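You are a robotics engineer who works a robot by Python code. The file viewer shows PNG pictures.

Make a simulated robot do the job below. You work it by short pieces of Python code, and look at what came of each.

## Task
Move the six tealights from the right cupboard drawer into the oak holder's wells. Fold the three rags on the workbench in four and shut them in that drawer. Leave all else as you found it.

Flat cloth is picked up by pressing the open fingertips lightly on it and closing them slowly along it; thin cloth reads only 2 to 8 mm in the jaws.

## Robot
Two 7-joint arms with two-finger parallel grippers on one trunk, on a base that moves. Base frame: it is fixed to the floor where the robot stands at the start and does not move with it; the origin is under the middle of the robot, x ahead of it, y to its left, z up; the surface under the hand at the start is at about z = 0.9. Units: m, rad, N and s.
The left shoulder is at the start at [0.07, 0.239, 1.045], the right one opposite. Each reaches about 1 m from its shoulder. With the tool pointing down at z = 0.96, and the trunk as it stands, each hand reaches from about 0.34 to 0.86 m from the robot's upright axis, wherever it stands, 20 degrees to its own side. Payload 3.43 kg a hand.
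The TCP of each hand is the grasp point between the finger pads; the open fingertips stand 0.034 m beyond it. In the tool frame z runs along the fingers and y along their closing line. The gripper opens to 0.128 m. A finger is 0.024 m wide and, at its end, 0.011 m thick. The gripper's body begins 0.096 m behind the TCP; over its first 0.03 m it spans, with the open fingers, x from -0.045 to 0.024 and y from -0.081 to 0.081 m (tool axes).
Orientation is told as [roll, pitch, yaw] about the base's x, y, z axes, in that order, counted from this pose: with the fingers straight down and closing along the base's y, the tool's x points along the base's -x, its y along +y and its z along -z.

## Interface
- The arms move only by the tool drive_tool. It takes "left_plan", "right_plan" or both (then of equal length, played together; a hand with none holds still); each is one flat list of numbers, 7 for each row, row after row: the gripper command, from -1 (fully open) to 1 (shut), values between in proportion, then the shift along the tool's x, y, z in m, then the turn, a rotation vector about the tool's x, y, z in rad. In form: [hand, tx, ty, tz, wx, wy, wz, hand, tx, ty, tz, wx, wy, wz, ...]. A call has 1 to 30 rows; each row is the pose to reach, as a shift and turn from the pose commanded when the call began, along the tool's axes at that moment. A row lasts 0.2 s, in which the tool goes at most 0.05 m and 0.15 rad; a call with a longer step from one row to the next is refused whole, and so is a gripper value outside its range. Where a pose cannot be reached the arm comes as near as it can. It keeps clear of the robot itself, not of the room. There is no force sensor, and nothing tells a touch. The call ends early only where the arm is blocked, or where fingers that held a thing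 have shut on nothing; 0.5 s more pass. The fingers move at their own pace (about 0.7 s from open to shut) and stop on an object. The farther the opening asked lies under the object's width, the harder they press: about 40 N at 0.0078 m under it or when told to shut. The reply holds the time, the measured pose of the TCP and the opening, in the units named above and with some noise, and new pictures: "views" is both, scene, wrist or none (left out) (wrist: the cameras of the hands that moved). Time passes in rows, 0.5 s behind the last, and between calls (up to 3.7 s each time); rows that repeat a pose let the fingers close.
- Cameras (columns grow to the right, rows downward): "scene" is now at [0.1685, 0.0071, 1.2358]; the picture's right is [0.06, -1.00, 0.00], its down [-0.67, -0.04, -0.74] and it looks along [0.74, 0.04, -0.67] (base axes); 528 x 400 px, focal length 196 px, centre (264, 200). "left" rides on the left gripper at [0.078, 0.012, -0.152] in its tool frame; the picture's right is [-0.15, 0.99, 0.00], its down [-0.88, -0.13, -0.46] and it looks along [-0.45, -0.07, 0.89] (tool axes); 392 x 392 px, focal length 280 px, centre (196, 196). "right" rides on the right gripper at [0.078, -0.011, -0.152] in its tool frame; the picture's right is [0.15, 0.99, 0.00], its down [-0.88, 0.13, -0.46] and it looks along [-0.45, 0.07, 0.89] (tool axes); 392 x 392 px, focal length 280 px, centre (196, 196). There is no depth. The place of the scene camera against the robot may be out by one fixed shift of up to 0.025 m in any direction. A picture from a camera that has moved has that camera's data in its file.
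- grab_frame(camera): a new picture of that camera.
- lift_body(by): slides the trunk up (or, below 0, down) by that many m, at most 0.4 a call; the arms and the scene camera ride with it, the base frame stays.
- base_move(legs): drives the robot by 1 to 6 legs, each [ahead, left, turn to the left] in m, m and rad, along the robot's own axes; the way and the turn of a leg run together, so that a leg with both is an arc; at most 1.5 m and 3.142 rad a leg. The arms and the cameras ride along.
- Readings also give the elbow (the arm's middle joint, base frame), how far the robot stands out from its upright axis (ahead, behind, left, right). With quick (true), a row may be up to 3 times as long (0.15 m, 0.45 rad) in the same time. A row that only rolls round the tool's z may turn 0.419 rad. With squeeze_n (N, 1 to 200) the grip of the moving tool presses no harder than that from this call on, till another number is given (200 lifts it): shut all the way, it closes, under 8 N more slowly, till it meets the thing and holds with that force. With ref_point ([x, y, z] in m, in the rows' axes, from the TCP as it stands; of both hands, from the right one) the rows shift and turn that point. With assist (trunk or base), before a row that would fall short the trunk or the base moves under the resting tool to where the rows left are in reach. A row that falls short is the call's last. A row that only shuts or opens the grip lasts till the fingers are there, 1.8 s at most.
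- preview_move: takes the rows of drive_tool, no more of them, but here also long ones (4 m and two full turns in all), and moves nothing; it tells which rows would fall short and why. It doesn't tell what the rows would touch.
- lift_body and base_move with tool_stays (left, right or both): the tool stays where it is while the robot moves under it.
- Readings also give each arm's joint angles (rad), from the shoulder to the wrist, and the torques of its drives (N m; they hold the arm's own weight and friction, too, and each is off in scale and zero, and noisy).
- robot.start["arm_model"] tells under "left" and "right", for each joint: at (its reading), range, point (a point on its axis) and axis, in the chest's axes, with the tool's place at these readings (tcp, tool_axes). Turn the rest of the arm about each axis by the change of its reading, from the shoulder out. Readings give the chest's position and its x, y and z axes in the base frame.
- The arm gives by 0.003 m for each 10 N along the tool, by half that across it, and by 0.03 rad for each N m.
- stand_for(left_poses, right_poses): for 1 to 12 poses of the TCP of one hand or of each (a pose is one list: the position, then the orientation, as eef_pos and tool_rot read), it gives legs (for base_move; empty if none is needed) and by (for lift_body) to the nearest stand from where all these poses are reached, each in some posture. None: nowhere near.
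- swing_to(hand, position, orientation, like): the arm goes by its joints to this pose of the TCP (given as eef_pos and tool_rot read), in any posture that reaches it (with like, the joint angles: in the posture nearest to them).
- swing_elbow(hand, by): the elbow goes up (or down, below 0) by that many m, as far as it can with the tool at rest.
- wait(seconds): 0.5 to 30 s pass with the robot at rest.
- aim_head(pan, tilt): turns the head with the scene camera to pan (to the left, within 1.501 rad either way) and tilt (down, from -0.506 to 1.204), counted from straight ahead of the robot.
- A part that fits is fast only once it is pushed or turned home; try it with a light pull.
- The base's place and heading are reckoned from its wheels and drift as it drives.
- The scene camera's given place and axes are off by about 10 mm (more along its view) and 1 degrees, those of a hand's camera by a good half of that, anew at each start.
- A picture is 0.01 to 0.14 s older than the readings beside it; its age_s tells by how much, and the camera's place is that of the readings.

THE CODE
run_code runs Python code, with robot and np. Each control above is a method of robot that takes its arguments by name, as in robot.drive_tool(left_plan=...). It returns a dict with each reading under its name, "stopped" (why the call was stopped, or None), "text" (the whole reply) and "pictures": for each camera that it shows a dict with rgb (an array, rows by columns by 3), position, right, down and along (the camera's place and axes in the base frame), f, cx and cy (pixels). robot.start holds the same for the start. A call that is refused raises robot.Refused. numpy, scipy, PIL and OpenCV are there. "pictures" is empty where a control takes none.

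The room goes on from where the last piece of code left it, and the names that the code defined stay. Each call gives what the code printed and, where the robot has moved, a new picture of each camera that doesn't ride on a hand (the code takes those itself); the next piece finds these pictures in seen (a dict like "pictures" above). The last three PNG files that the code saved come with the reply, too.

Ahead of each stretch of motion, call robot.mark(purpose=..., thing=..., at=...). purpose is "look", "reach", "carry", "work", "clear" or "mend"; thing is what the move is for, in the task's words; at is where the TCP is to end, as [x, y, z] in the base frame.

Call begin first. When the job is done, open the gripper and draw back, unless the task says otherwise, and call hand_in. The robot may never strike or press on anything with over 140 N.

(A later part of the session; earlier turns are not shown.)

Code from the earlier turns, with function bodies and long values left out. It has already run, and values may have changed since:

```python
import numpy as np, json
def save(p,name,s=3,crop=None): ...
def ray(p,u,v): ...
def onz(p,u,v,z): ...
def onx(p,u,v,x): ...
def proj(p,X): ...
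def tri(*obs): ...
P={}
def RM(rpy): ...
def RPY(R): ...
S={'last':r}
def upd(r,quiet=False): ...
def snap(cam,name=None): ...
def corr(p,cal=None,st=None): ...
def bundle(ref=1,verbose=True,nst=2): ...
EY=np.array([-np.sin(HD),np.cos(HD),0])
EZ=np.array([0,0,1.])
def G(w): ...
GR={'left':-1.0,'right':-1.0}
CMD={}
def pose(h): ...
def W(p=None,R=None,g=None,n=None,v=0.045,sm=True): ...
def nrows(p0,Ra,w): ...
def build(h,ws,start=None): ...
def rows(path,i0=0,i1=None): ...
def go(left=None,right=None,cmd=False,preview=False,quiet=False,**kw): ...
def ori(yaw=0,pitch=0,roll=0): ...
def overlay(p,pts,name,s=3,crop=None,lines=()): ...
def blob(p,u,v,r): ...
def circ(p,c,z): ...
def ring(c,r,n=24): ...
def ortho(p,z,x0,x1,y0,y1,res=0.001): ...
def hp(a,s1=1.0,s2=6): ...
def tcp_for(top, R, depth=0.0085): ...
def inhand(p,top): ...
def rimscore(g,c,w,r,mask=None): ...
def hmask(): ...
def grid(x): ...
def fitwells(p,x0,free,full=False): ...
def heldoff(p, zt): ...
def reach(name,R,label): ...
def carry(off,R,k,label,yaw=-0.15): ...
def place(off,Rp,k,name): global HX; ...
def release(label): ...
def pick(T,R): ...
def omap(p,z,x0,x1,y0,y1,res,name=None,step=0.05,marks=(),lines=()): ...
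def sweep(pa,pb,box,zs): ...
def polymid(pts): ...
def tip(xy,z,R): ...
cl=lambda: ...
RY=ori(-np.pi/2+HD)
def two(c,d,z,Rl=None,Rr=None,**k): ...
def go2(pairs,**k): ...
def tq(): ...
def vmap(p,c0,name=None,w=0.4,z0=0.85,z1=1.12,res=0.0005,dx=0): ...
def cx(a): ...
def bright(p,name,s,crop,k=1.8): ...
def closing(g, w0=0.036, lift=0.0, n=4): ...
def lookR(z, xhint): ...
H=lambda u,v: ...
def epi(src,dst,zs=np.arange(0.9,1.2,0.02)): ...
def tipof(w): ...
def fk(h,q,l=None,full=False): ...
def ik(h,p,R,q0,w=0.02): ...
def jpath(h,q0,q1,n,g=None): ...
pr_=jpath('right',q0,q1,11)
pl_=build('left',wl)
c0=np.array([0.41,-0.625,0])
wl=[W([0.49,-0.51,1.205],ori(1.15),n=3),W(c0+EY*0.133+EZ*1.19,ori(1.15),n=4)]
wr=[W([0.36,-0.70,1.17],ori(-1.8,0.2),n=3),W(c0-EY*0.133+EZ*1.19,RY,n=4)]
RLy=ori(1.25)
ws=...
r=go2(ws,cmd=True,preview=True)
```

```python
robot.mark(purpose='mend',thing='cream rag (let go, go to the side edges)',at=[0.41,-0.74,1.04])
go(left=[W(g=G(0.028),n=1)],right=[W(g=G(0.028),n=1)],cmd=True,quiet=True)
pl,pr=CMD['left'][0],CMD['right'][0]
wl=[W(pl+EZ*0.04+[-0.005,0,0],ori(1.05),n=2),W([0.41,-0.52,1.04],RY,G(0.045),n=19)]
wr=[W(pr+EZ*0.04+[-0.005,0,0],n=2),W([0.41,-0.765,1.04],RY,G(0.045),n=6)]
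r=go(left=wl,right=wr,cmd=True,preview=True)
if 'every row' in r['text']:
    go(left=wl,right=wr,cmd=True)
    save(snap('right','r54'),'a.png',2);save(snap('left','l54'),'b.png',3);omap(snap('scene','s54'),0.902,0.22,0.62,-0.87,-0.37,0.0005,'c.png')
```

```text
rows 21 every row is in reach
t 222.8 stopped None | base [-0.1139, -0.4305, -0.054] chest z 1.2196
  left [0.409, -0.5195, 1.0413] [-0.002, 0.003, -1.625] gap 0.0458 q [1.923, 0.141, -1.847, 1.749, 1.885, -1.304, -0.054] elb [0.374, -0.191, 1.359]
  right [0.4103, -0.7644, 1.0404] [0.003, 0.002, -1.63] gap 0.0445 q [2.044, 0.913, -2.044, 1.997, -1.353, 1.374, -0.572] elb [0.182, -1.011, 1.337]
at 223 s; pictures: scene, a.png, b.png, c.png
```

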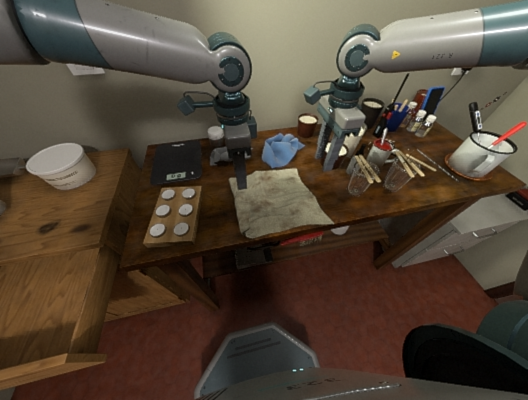

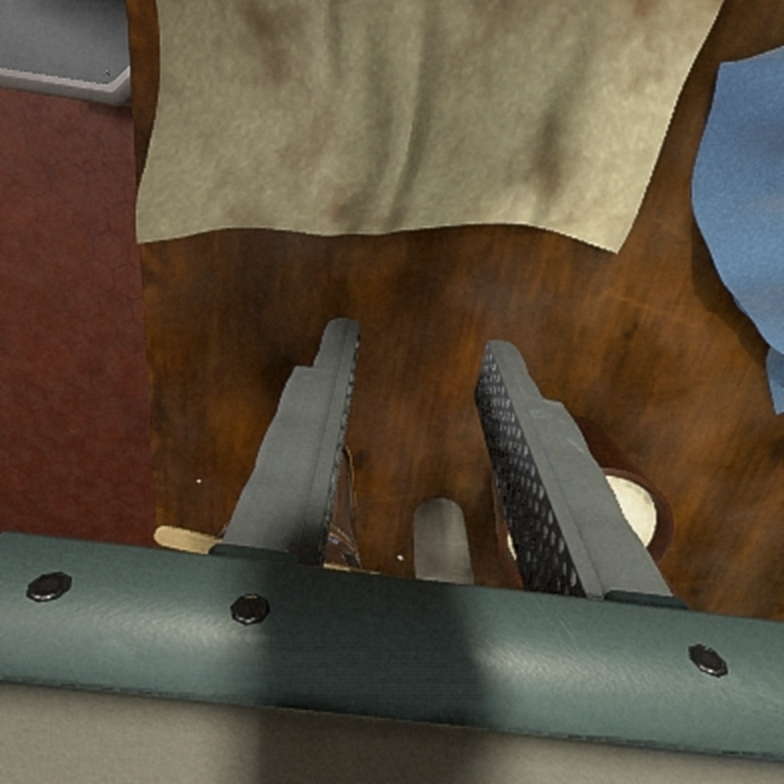

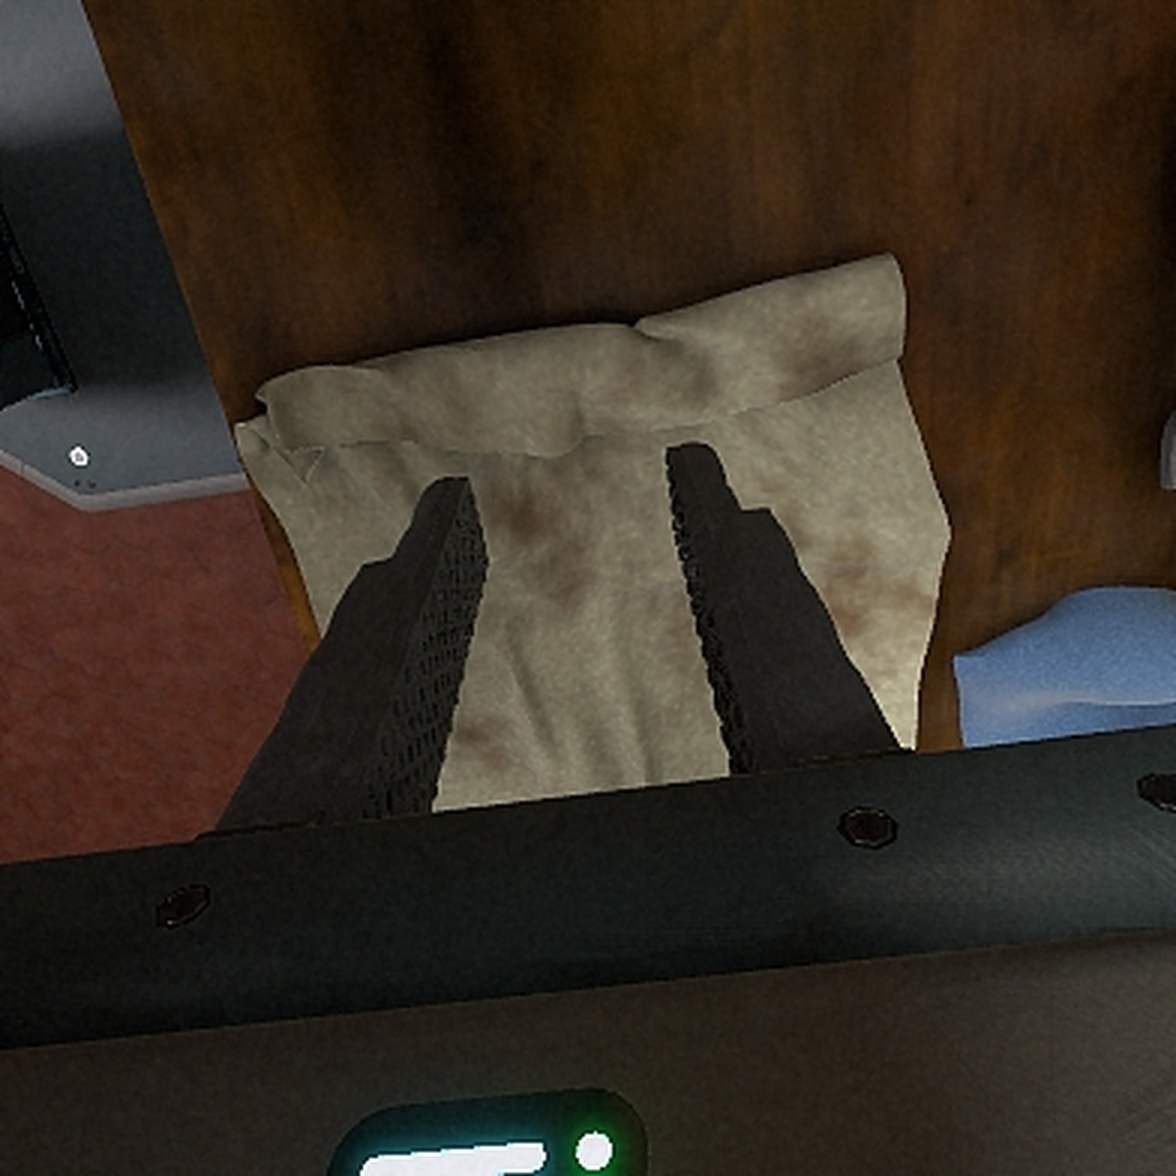

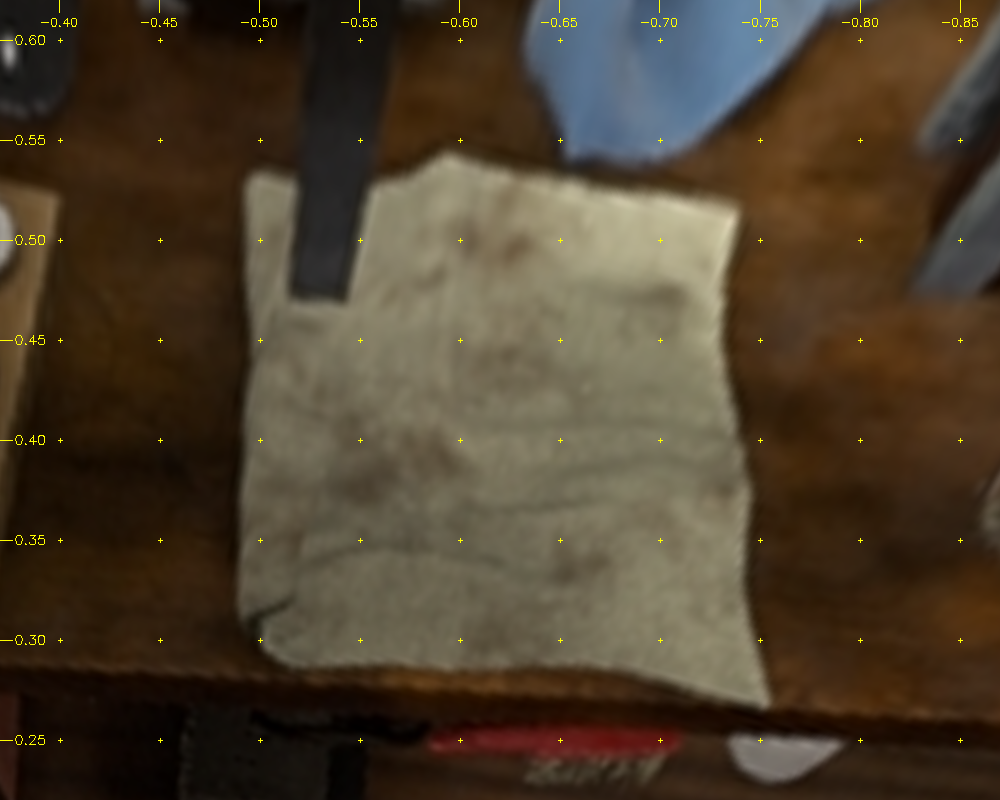

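```python
c=corr(P['r54']);Re=[onz(c,u/2,v/2,0.901) for u,v in((138,243),(190,235),(240,228),(330,236),(420,231),(500,223),(560,234),(617,253))];print(np.array(Re),polymid(Re))
c=corr(P['l54']);print('flap edge',np.array([onz(c,u/3,v/3,0.902) for u,v in((305,485),(275,448),(410,442),(550,456),(700,425),(900,357))]));print('fold',np.array([onz(c,u/3,v/3,0.905) for u,v in((258,392),(420,348),(635,325),(890,254))]))
mR=polymid(Re)[0]
RRp=ori(-np.pi/2+0.03);gr=tip((mR[0],mR[1]+0.015),0.8985,RRp)
RLs=ori(-np.pi/2-0.03)
a=tip((0.42,-0.556),0.9008,RLs);b=tip((0.423,-0.445),0.9008,RLs)
wl=[W(a+EZ*0.03,RLs,G(0.11),n=3),W(a+EZ*0.006,n=1),W(a,n=2,sm=False)];wr=[W(gr+EZ*0.03,RRp,n=3),W(gr+EZ*0.008,n=1),W(gr,n=2)]
r=go(left=wl,right=wr,preview=True)
if 'every row' in r['text']:
    robot.mark(purpose='mend',thing='cream rag (brush the flap open)',at=[float(v) for v in b])
    go(left=wl,right=wr,quiet=True);print(pose('left')[0]-a,pose('right')[0]-gr)
    save(snap('left','l55'),'a.png',2);save(snap('right','r55'),'b.png',2)
```

```text
[[ 0.2701 -0.7554  0.901 ]
 [ 0.297  -0.7491  0.901 ]
 [ 0.3225 -0.7435  0.901 ]
 [ 0.368  -0.7436  0.901 ]
 [ 0.4133 -0.7372  0.901 ]
 [ 0.453  -0.7299  0.901 ]
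 [ 0.4841 -0.7327  0.901 ]
 [ 0.5154 -0.7397  0.901 ]] (array([ 0.3928, -0.7401,  0.901 ]), np.float64(0.24868317751012362))
flap edge [[ 0.3031 -0.5312  0.902 ]
 [ 0.2974 -0.5156  0.902 ]
 [ 0.3458 -0.5232  0.902 ]
 [ 0.3941 -0.5384  0.902 ]
 [ 0.4492 -0.5379  0.902 ]
 [ 0.5201 -0.5279  0.902 ]]
fold [[ 0.3003 -0.4947  0.905 ]
 [ 0.3596 -0.4915  0.905 ]
 [ 0.4324 -0.4986  0.905 ]
 [ 0.517  -0.4931  0.905 ]]
rows 6 every row is in reach
[-0.001  -0.0004  0.0008] [-0.0003 -0.0003  0.0028]
at 224 s; pictures: scene, a.png, b.png
```

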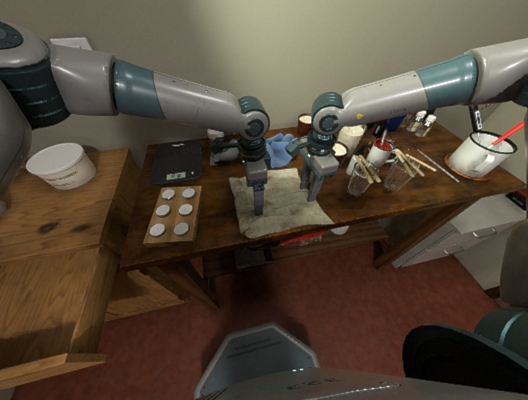

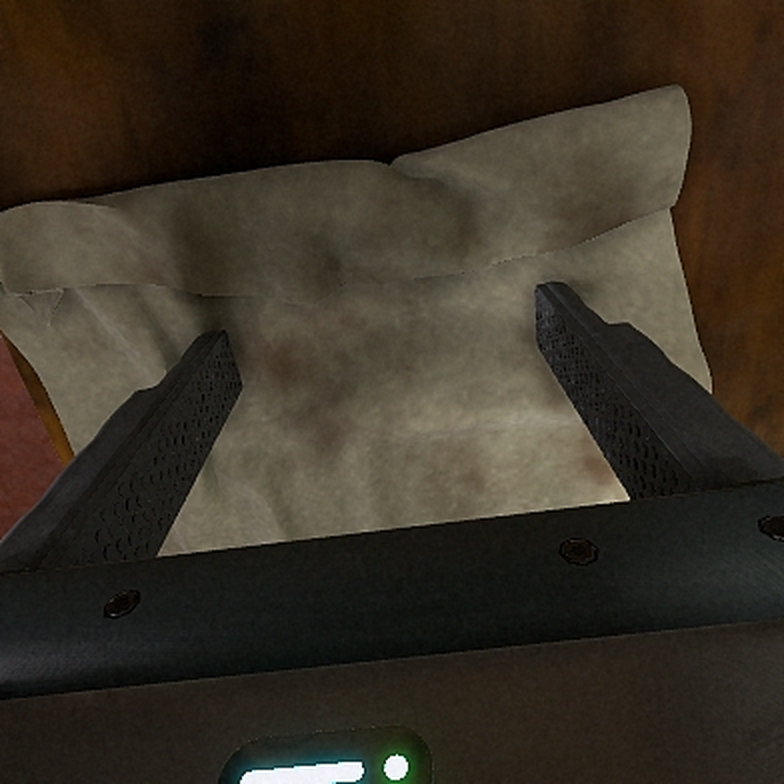

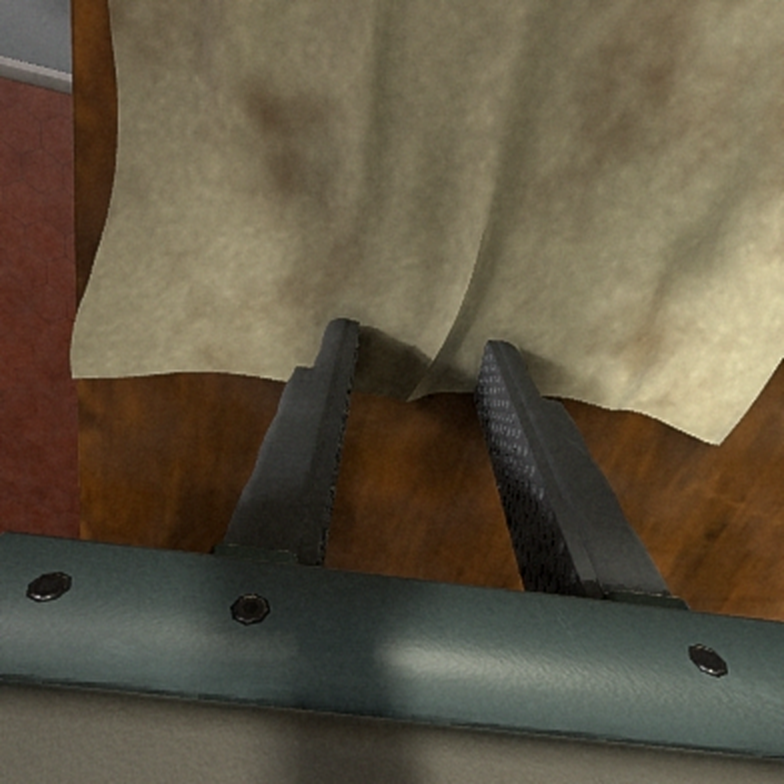

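```python
go(left=[W(b,v=0.018),W(b+[0,0.012,0.012],n=1),W([0.415,-0.445,0.99],g=G(0.06),n=3)],cmd=True)
save(snap('left','l56'),'a.png',3);omap(snap('scene','s56'),0.902,0.22,0.62,-0.87,-0.37,0.0005,'c.png');
```

```text
t 227.8 stopped None | base [-0.1139, -0.4306, -0.054] chest z 1.2195
  left [0.4152, -0.4454, 0.9891] [-0.002, -0.002, -1.606] gap 0.0602 q [1.876, 0.295, -1.937, 1.885, 1.775, -1.223, -0.047] elb [0.375, -0.125, 1.334]
  right [0.3927, -0.7253, 0.9352] [0.0, -0.005, -1.538] gap 0.0445 q [1.871, 0.836, -2.112, 2.072, -1.548, 1.204, -0.482] elb [0.222, -0.991, 1.295]
at 228 s; pictures: scene, a.png, c.png
```

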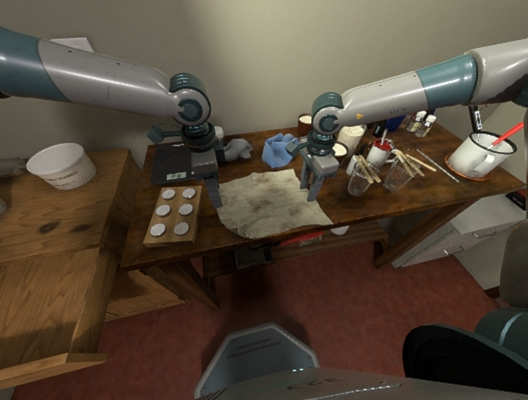

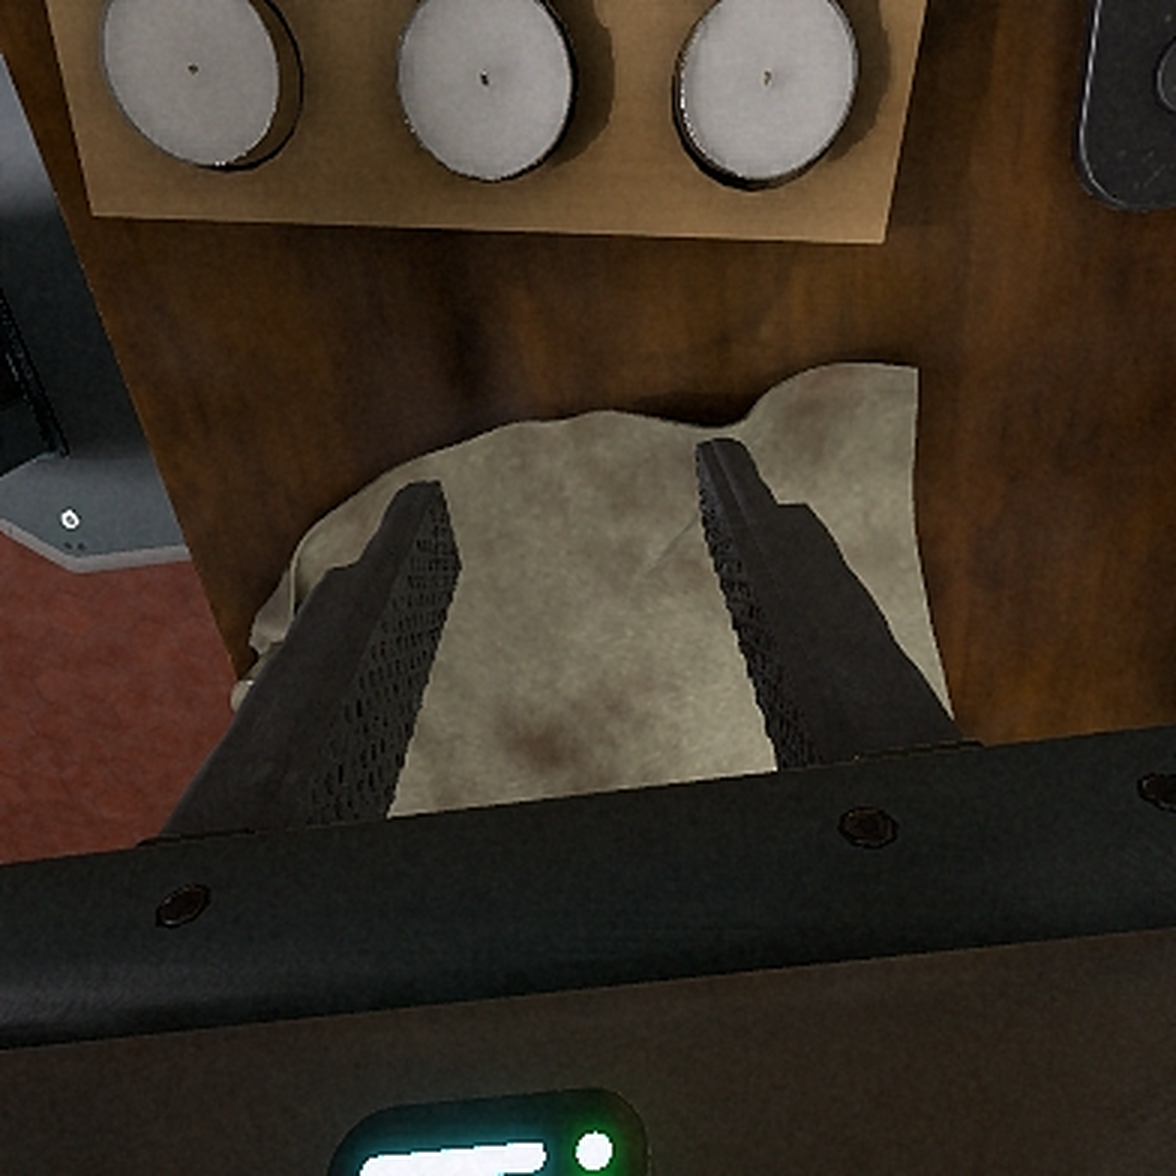

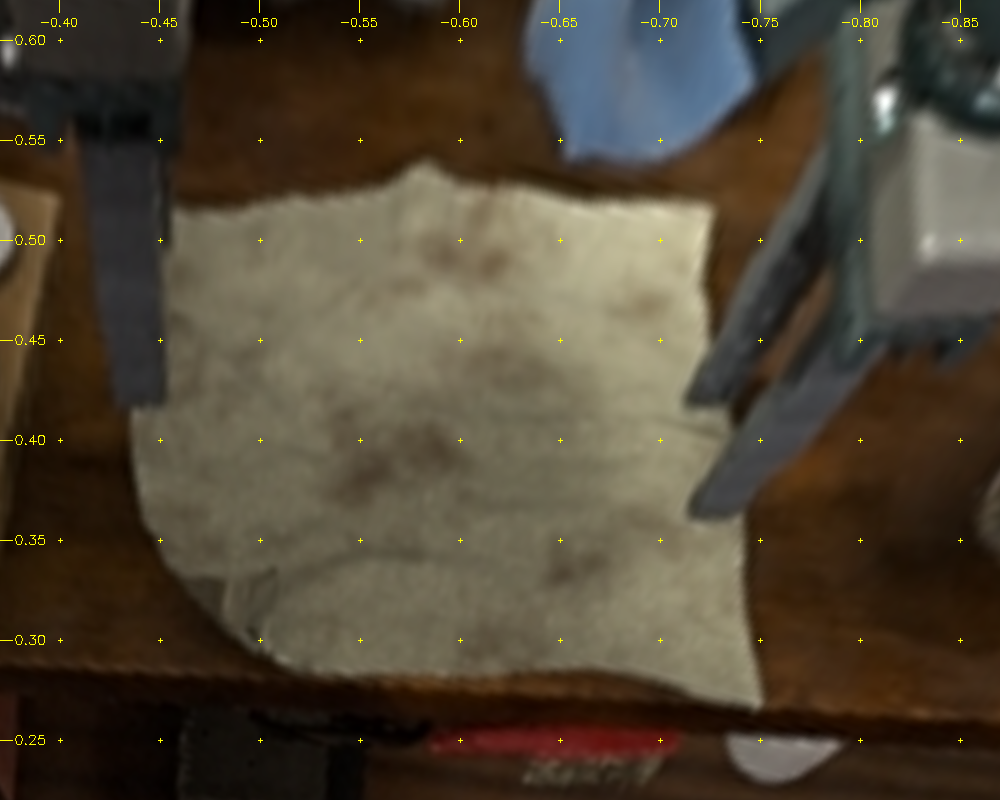

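```python
bright(P['l54'],'a.png',14,(70,110,140,180),1.9);bright(P['l56'],'b.png',12,(65,160,140,250),1.9);bright(P['s56'],'c.png',20,(210,205,265,245),1.6);
```

```text
at 228 s; pictures: a.png, b.png, c.png
```

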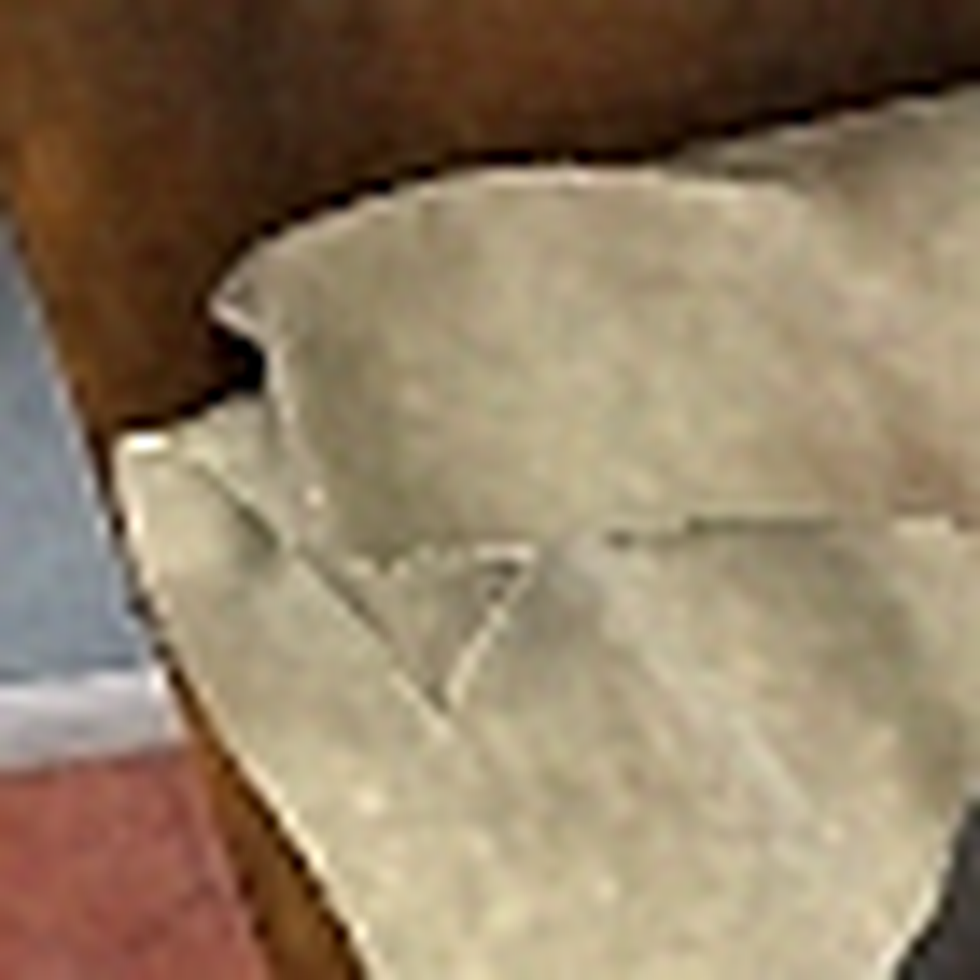

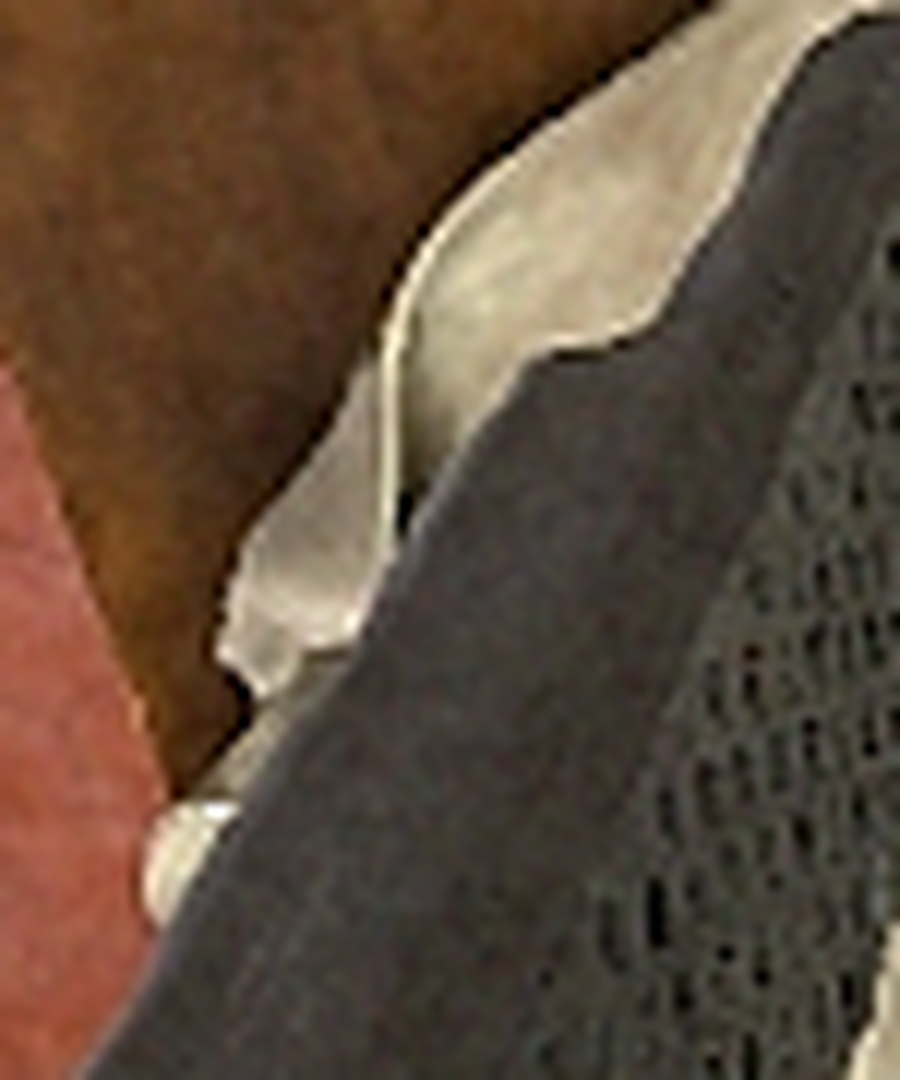

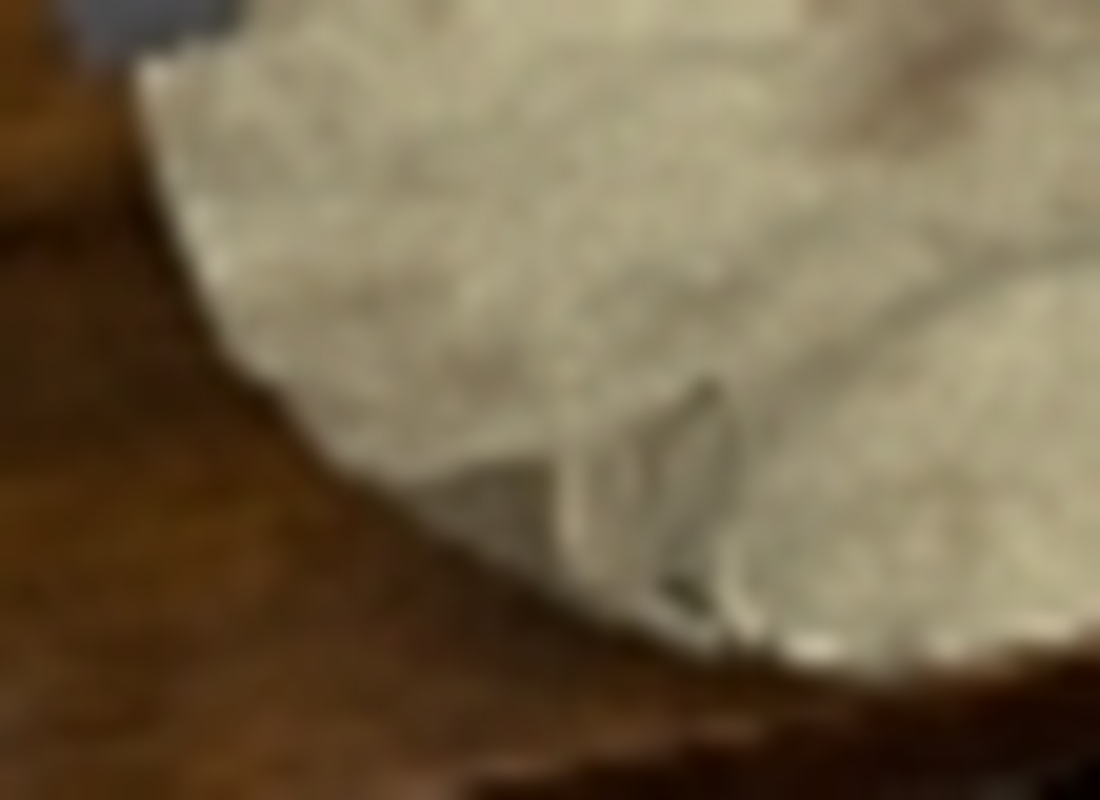

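```python
Rb=ori(-0.85)
a=tip((0.352,-0.548),0.9012,Rb)
robot.mark(purpose='mend',thing='cream rag (brush the corner flat)',at=[0.288,-0.455,0.935])
go(left=[W(a+EZ*0.045,Rb,G(0.014),n=6)])
p=snap('left','l57');overlay(p,[a-EZ*0.034],'a.png',3);bright(p,'b.png',8,(130,40,290,180),1.8);
```

```text
t 229.5 stopped None | base [-0.1139, -0.4305, -0.054] chest z 1.2191
  left [0.3531, -0.5476, 0.9803] [-0.002, 0.002, -0.848] gap 0.0141 q [1.916, 0.031, -1.955, 1.852, 1.827, -1.134, 0.902] elb [0.374, -0.237, 1.353]
  right [0.3927, -0.7253, 0.9352] [0.0, -0.005, -1.538] gap 0.0445 q [1.871, 0.834, -2.112, 2.072, -1.546, 1.206, -0.482] elb [0.222, -0.991, 1.294]
at 230 s; pictures: scene, a.png, b.png
```

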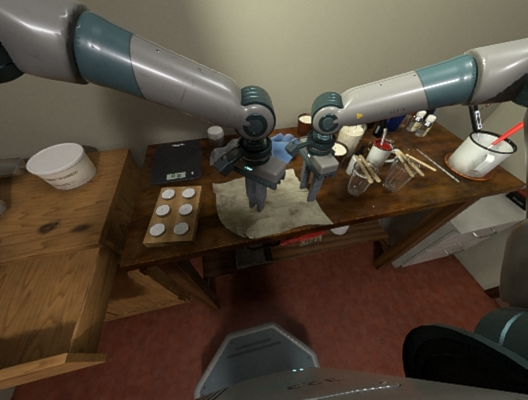

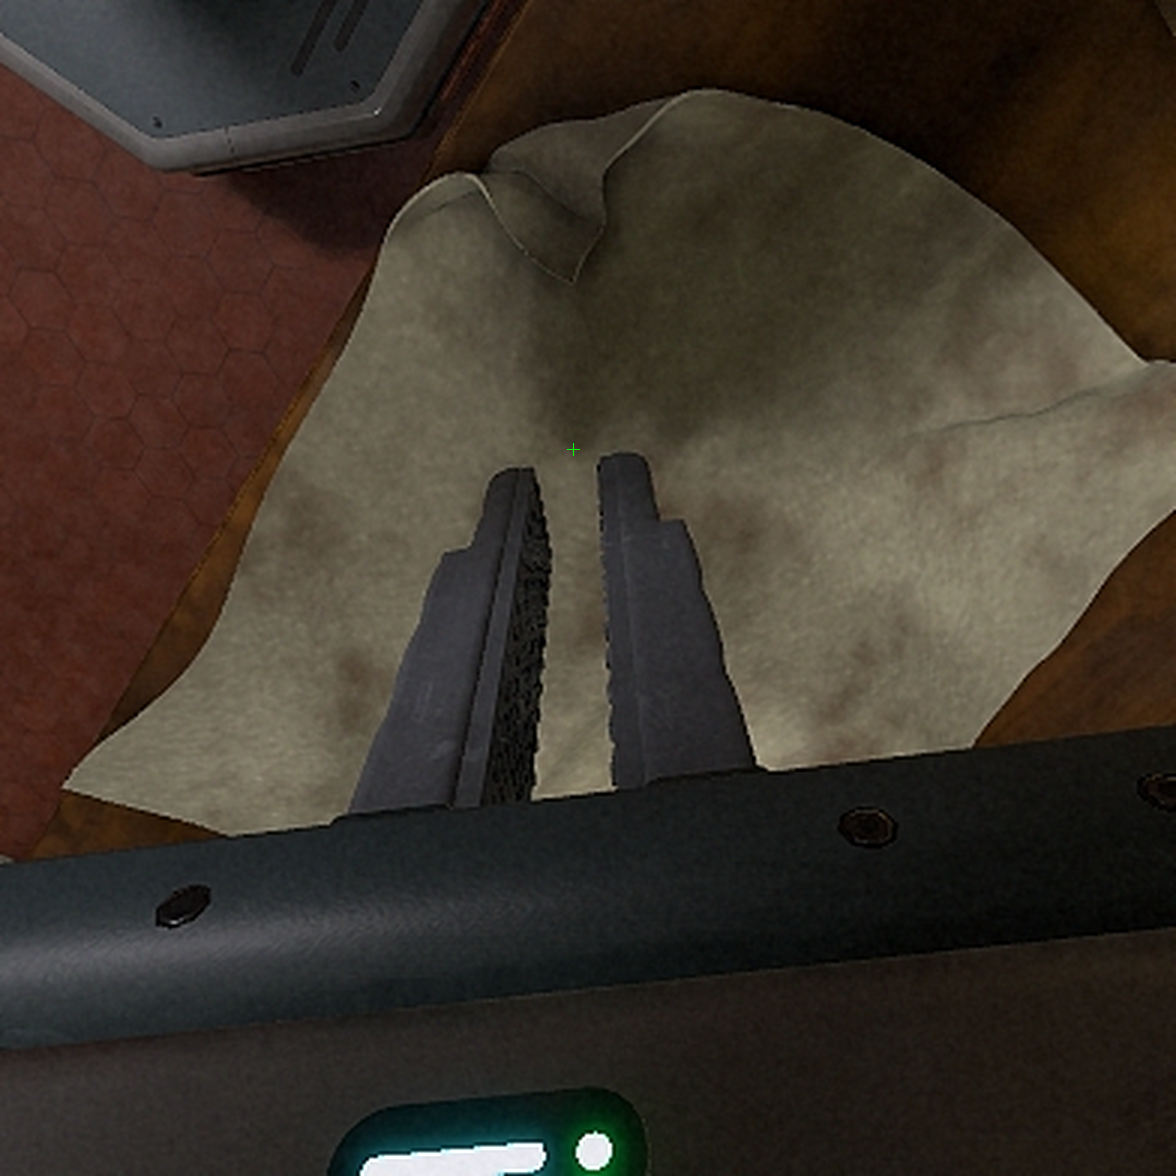

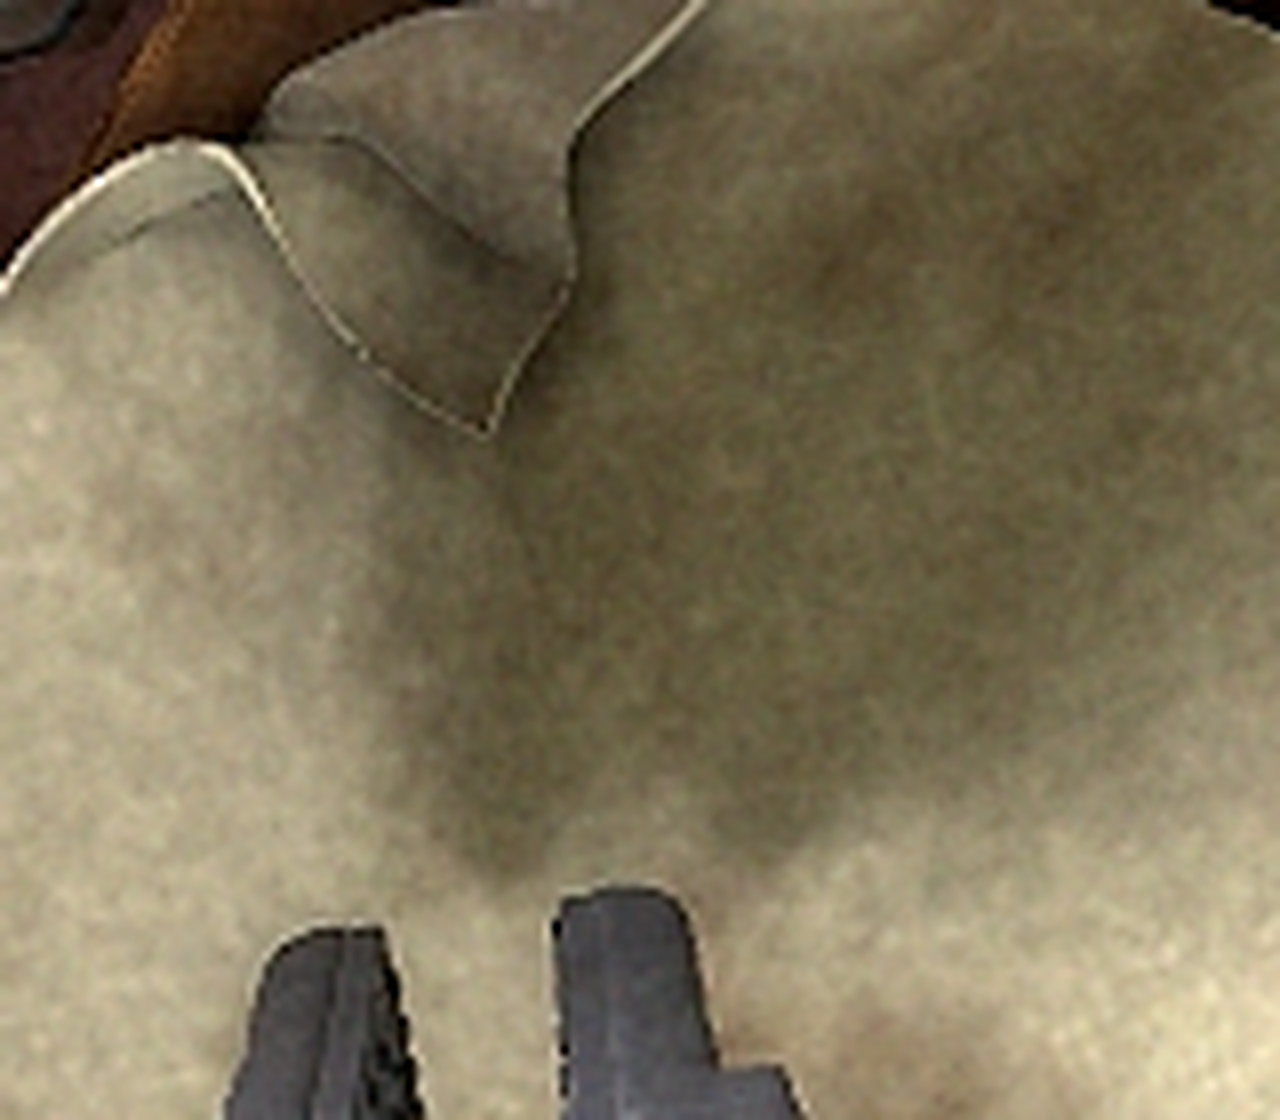

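```python
a=tip((0.342,-0.537),0.9012,Rb);b=tip((0.283,-0.462),0.9012,Rb)
go(left=[W(a+EZ*0.006+[0.004,-0.004,0],n=2),W(a,n=1),W(b,v=0.016),W(b+[-0.004,0.008,0.015],n=1),W([0.33,-0.45,0.985],ori(-1.1),G(0.03),n=3),W([0.395,-0.455,0.99],RY,G(0.045),n=4)])
save(snap('left','l58'),'a.png',3);omap(snap('scene','s58'),0.902,0.22,0.62,-0.87,-0.37,0.0005,'c.png');
```

```text
t 233.5 stopped None | base [-0.1139, -0.4306, -0.054] chest z 1.2193
  left [0.3948, -0.4551, 0.9902] [0.0, -0.005, -1.627] gap 0.0451 q [1.913, 0.264, -1.967, 1.932, 1.789, -1.176, -0.01] elb [0.3729, -0.138, 1.349]
  right [0.3926, -0.7253, 0.9352] [0.0, -0.005, -1.538] gap 0.0445 q [1.871, 0.836, -2.112, 2.072, -1.548, 1.204, -0.482] elb [0.222, -0.991, 1.295]
at 233 s; pictures: scene, a.png, c.png
```

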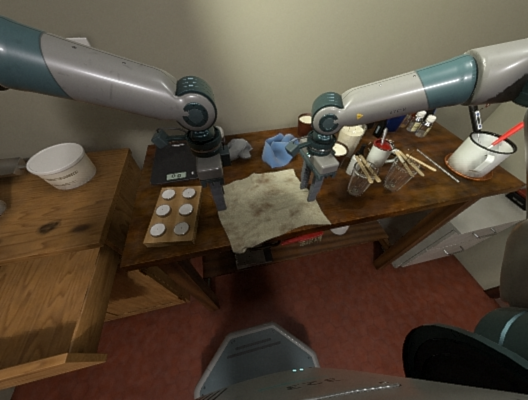

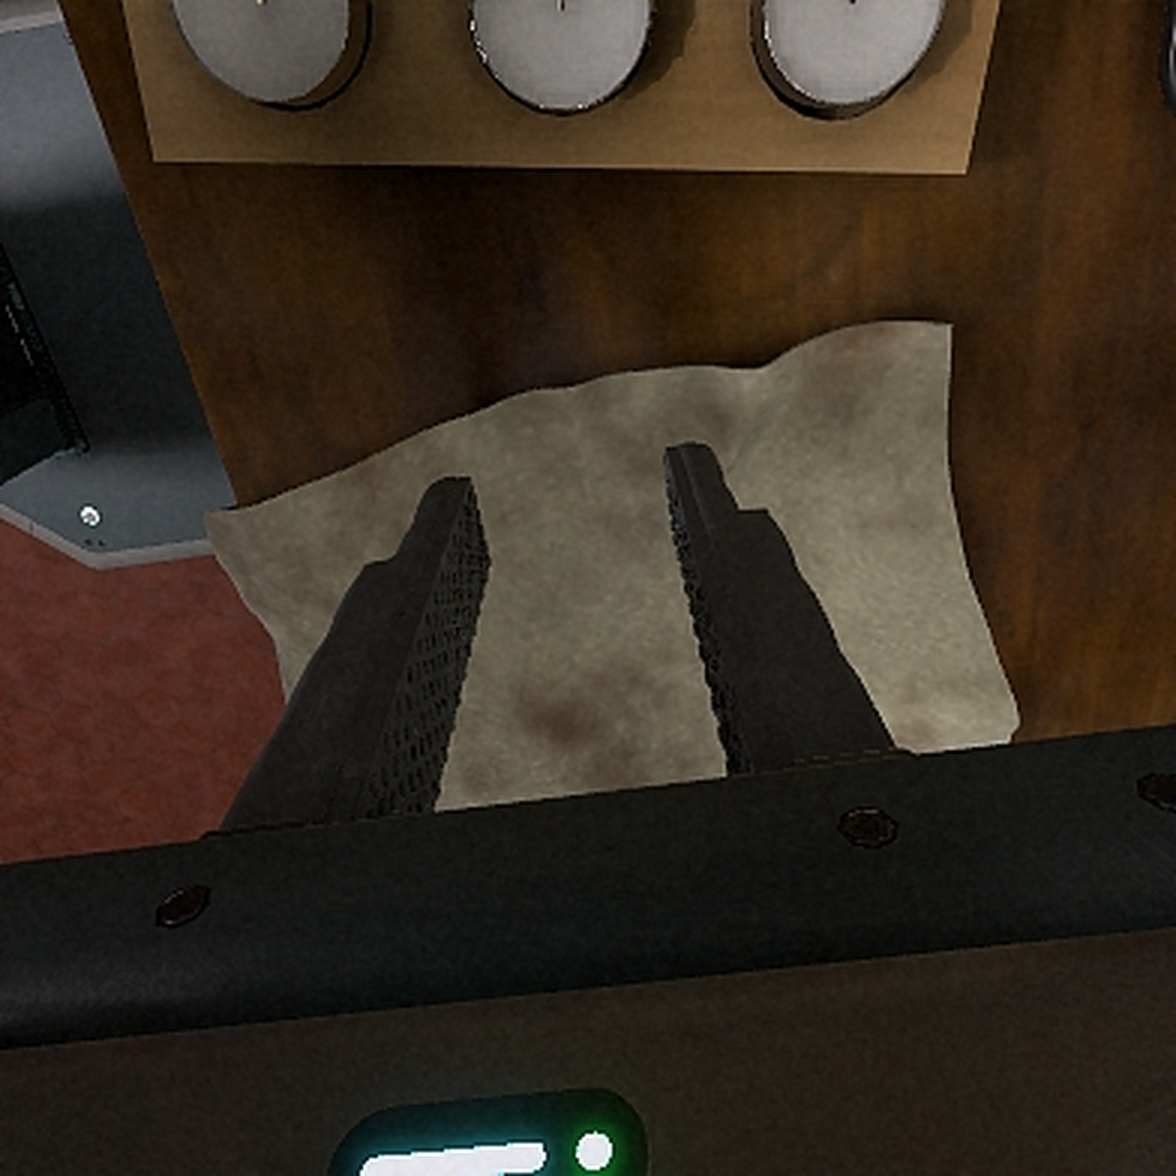

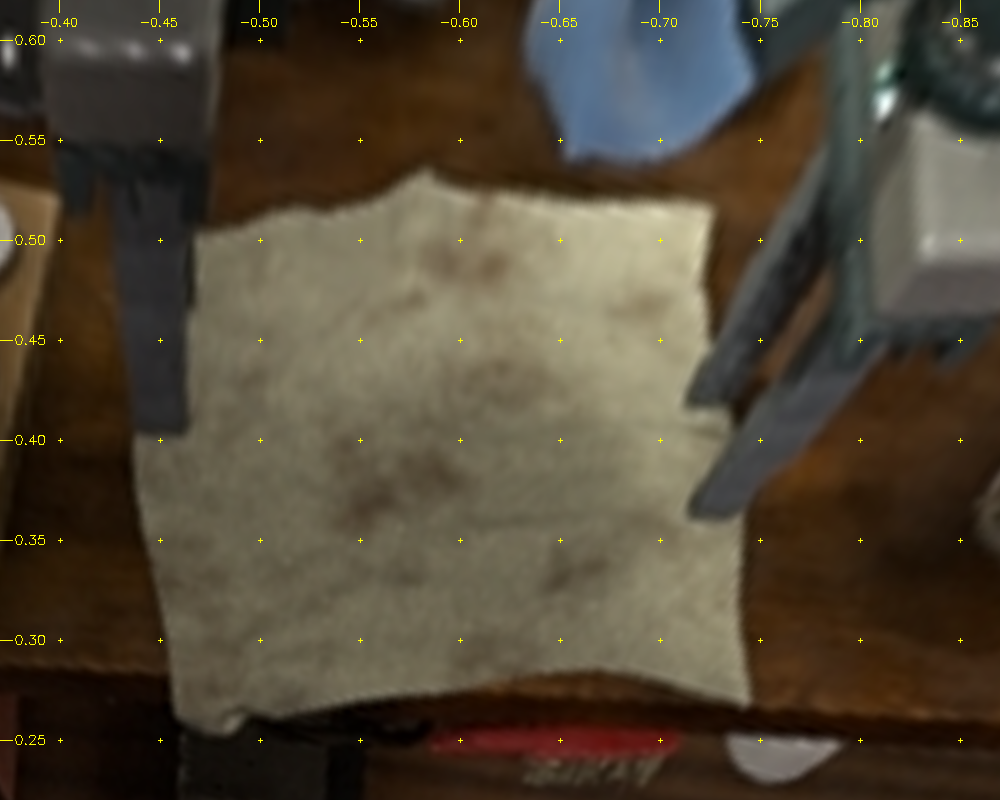

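```python
c=corr(P['l58']);Le=[onz(c,u/3,v/3,z) for u,v,z in((205,514,0.895),(240,509,0.901),(350,465,0.901),(470,412,0.901),(600,378,0.901),(690,366,0.901),(765,366,0.901),(830,332,0.901),(890,321,0.901),(952,324,0.901))];print(np.array(Le),polymid(Le))
mL=polymid(Le)[0]
RLp=ori(-np.pi/2+0.08);gl=tip((mL[0]+0.001,mL[1]-0.015),0.8985,RLp)
robot.mark(purpose='work',thing='cream rag (pinch, first fold)',at=[float(v) for v in gl])
go(left=[W(gl+EZ*0.008,RLp,n=2),W(gl,n=2)],quiet=True);print(pose('left')[0]-gl)
gr=CMD['right'][0]
def pinch(g,ease=0.003,n=5): return [W(g+EZ*ease,g=G(0.014),n=n),W(g=1,n=1)]
go(left=pinch(gl),right=pinch(gr),cmd=True)
save(snap('right','r59'),'a.png',2);save(snap('left','l59'),'b.png',2)
```

```text
[[ 0.2729 -0.4573  0.895 ]
 [ 0.2875 -0.4561  0.901 ]
 [ 0.3255 -0.4494  0.901 ]
 [ 0.3654 -0.4409  0.901 ]
 [ 0.4047 -0.4389  0.901 ]
 [ 0.4307 -0.4407  0.901 ]
 [ 0.4518 -0.4451  0.901 ]
 [ 0.4708 -0.4393  0.901 ]
 [ 0.4875 -0.4396  0.901 ]
 [ 0.5046 -0.444   0.901 ]] (array([ 0.3884, -0.4397,  0.901 ]), np.float64(0.23641652594924417))
[-0.0001 -0.0003  0.0031]
t 241.7 stopped None | base [-0.1139, -0.4306, -0.054] chest z 1.2191
  left [0.3896, -0.4551, 0.9363] [0.0, 0.005, -1.492] gap 0.0064 q [1.852, 0.232, -2.042, 1.939, 1.696, -1.108, 0.176] elb [0.382, -0.151, 1.323]
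  right [0.3928, -0.7261, 0.9357] [-0.002, 0.0, -1.536] gap 0.0026 q [1.871, 0.841, -2.108, 2.072, -1.543, 1.204, -0.49] elb [0.221, -0.993, 1.294]
at 242 s; pictures: scene, a.png, b.png
```

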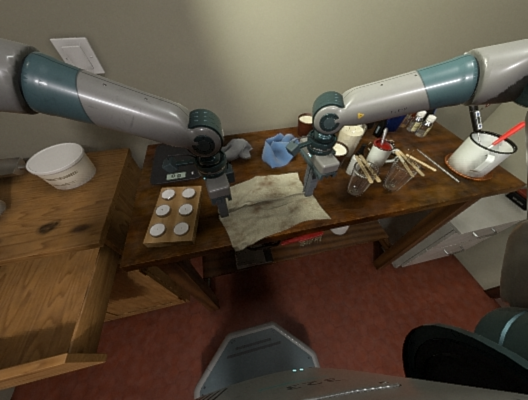

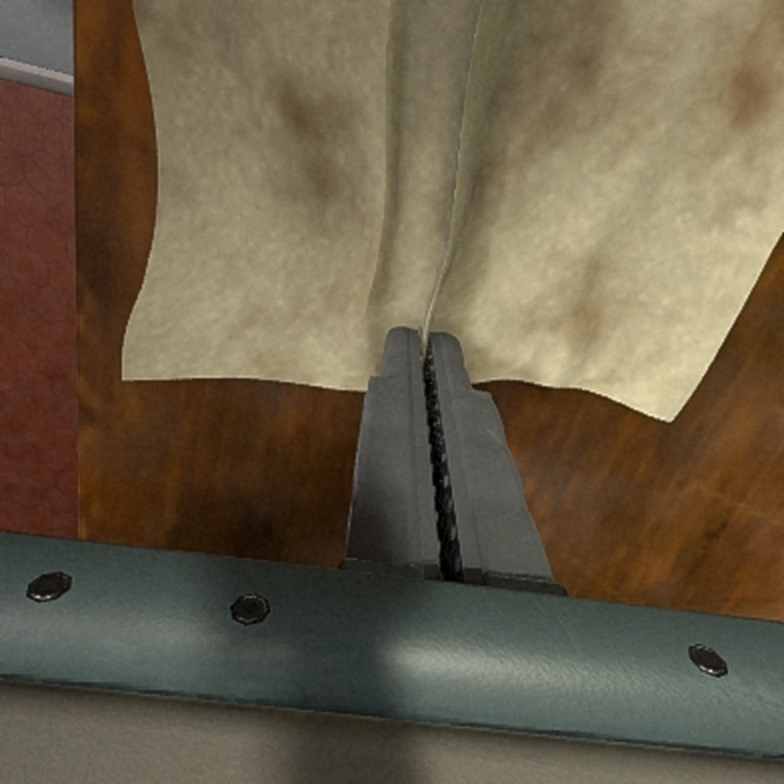

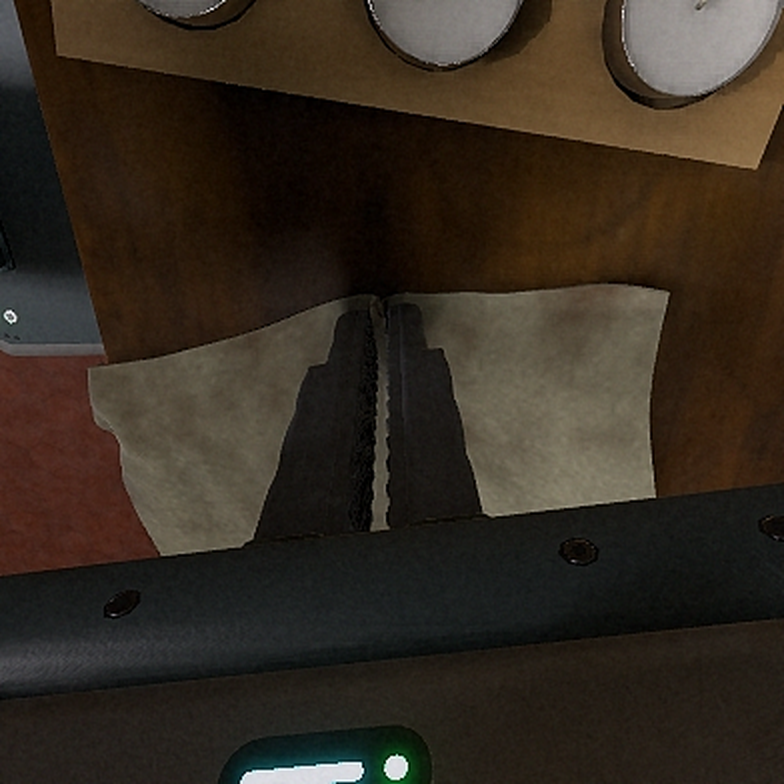

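```python
print(c0, CMD, GR)
snap('scene','s');snap('left','l');snap('right','r')
print(P.keys())
```

```text
[ 0.41  -0.625  0.   ] {'left': (array([ 0.3894, -0.4547,  0.9355]), array([[-0.0799,  0.9968,  0.    ],
       [ 0.9968,  0.0799,  0.    ],
       [ 0.    ,  0.    , -1.    ]])), 'right': (array([ 0.3928, -0.7251,  0.9355]), array([[-0.03  ,  0.9996,  0.    ],
       [ 0.9996,  0.03  ,  0.    ],
       [ 0.    ,  0.    , -1.    ]]))} {'left': 1.0, 'right': 1.0}
dict_keys(['s0', 'l0', 'r0', 's1', 'l1', 'r1', 's1b', 's2', 'l2', 'r2', 'r3', 'l3', 's3', 'r4', 'r5', 's5', 'l5', 'r6', 's6', 'l6', 'r7', 's7', 'l7', 'r8', 'r9', 'r10', 's10', 'r11', 'r12', 'r_29', 'r_30', 'r_31', 'r_32', 'r_33', 'r_34', 'r_35', 'r_36', 'r_37', 'r_38', 'r_39', 'r_40', 'r_41', 'r_42', 'r_43', 'r_44', 'r_45', 'r_46', 'r_47', 'r_48', 'r_49', 'r_50', 'r_51', 'r20', 's20', 's21', 'r21', 'l21', 's22', 's23', 's24', 'r25', 'r26', 'r27', 'l27', 'r28', 'l28', 'r29', 'l29', 's29', 'r30', 'l30', 's30', 'r31', 'l31', 's31', 'r32', 'l32', 's32', 'r33', 'l33', 's33', 'r34', 'l34', 's34', 'r35', 'l35', 's35', 'l36', 's36', 'l37', 's37', 'r37', 'l38', 's38', 'r38', 'l39', 's39', 'l40', 'l41', 'l42', 's42', 'r43', 'l43', 's43', 'r44', 'l44', 's44', 'r45', 'l45', 's45', 'r46', 'l46', 's46', 'r47', 'l47', 's47', 'r48', 'l48', 's48', 'r49', 'l49', 's49', 'r50', 'r51', 'l51', 's51', 'r52', 'l52', 's52', 'r53', 'l53', 's53', 'r54', 'l54', 's54', 'l55', 'r55', 'l56', 's56', 'l57', 'l58', 's58', 'r59', 'l59', 's', 'l', 'r'])
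at 242 s; pictures: none, as the robot has not moved
```

```python
save(P['s'],'s.png',2.5);save(P['l'],'l.png',2);save(P['r'],'r.png',2)
print({k:v for k,v in S['last'].items() if k not in('pictures','text')})
```

```text
{'stopped': None, 'time_s': 241.7, 'left_eef_pos': [0.3896, -0.4551, 0.9363], 'left_tool_rot': [0.0, 0.005, -1.492], 'left_finger_gap': 0.0064, 'left_joint angles': [1.852, 0.232, -2.042, 1.939, 1.696, -1.108, 0.176], 'left_joint torques': [22.12, -0.24, 8.54, 0.51, -0.25, 0.06, 0.13], 'left_elbow': [0.382, -0.151, 1.323], 'right_eef_pos': [0.3928, -0.7261, 0.9357], 'right_tool_rot': [-0.002, 0.0, -1.536], 'right_finger_gap': 0.0026, 'right_joint angles': [1.871, 0.841, -2.108, 2.072, -1.543, 1.204, -0.49], 'right_joint torques': [17.76, -7.1, 10.31, -0.5, -0.26, -0.16, 0.39], 'right_elbow': [0.221, -0.993, 1.294], "left joints allow a turn about the tool's z of": [3.142, -3.142], "right joints allow a turn about the tool's z of": [3.491, -2.443], 'trunk travel left (down, up)': [-0.7, 0.24], 'robot x, y, heading': [-0.1139, -0.4306, -0.054], 'stands out': [0.59, 0.3, 0.38, 0.62], 'chest position': [-0.1112, -0.4343, 1.2191], 'chest axes': [[0.9984, -0.0565, -0.004], [0.0565, 0.9984, 0.0011], [0.004, -0.0014, 1.0]], 'head pan, tilt': [-0.251, 0.878]}
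at 242 s; pictures: s.png, l.png, r.png
```

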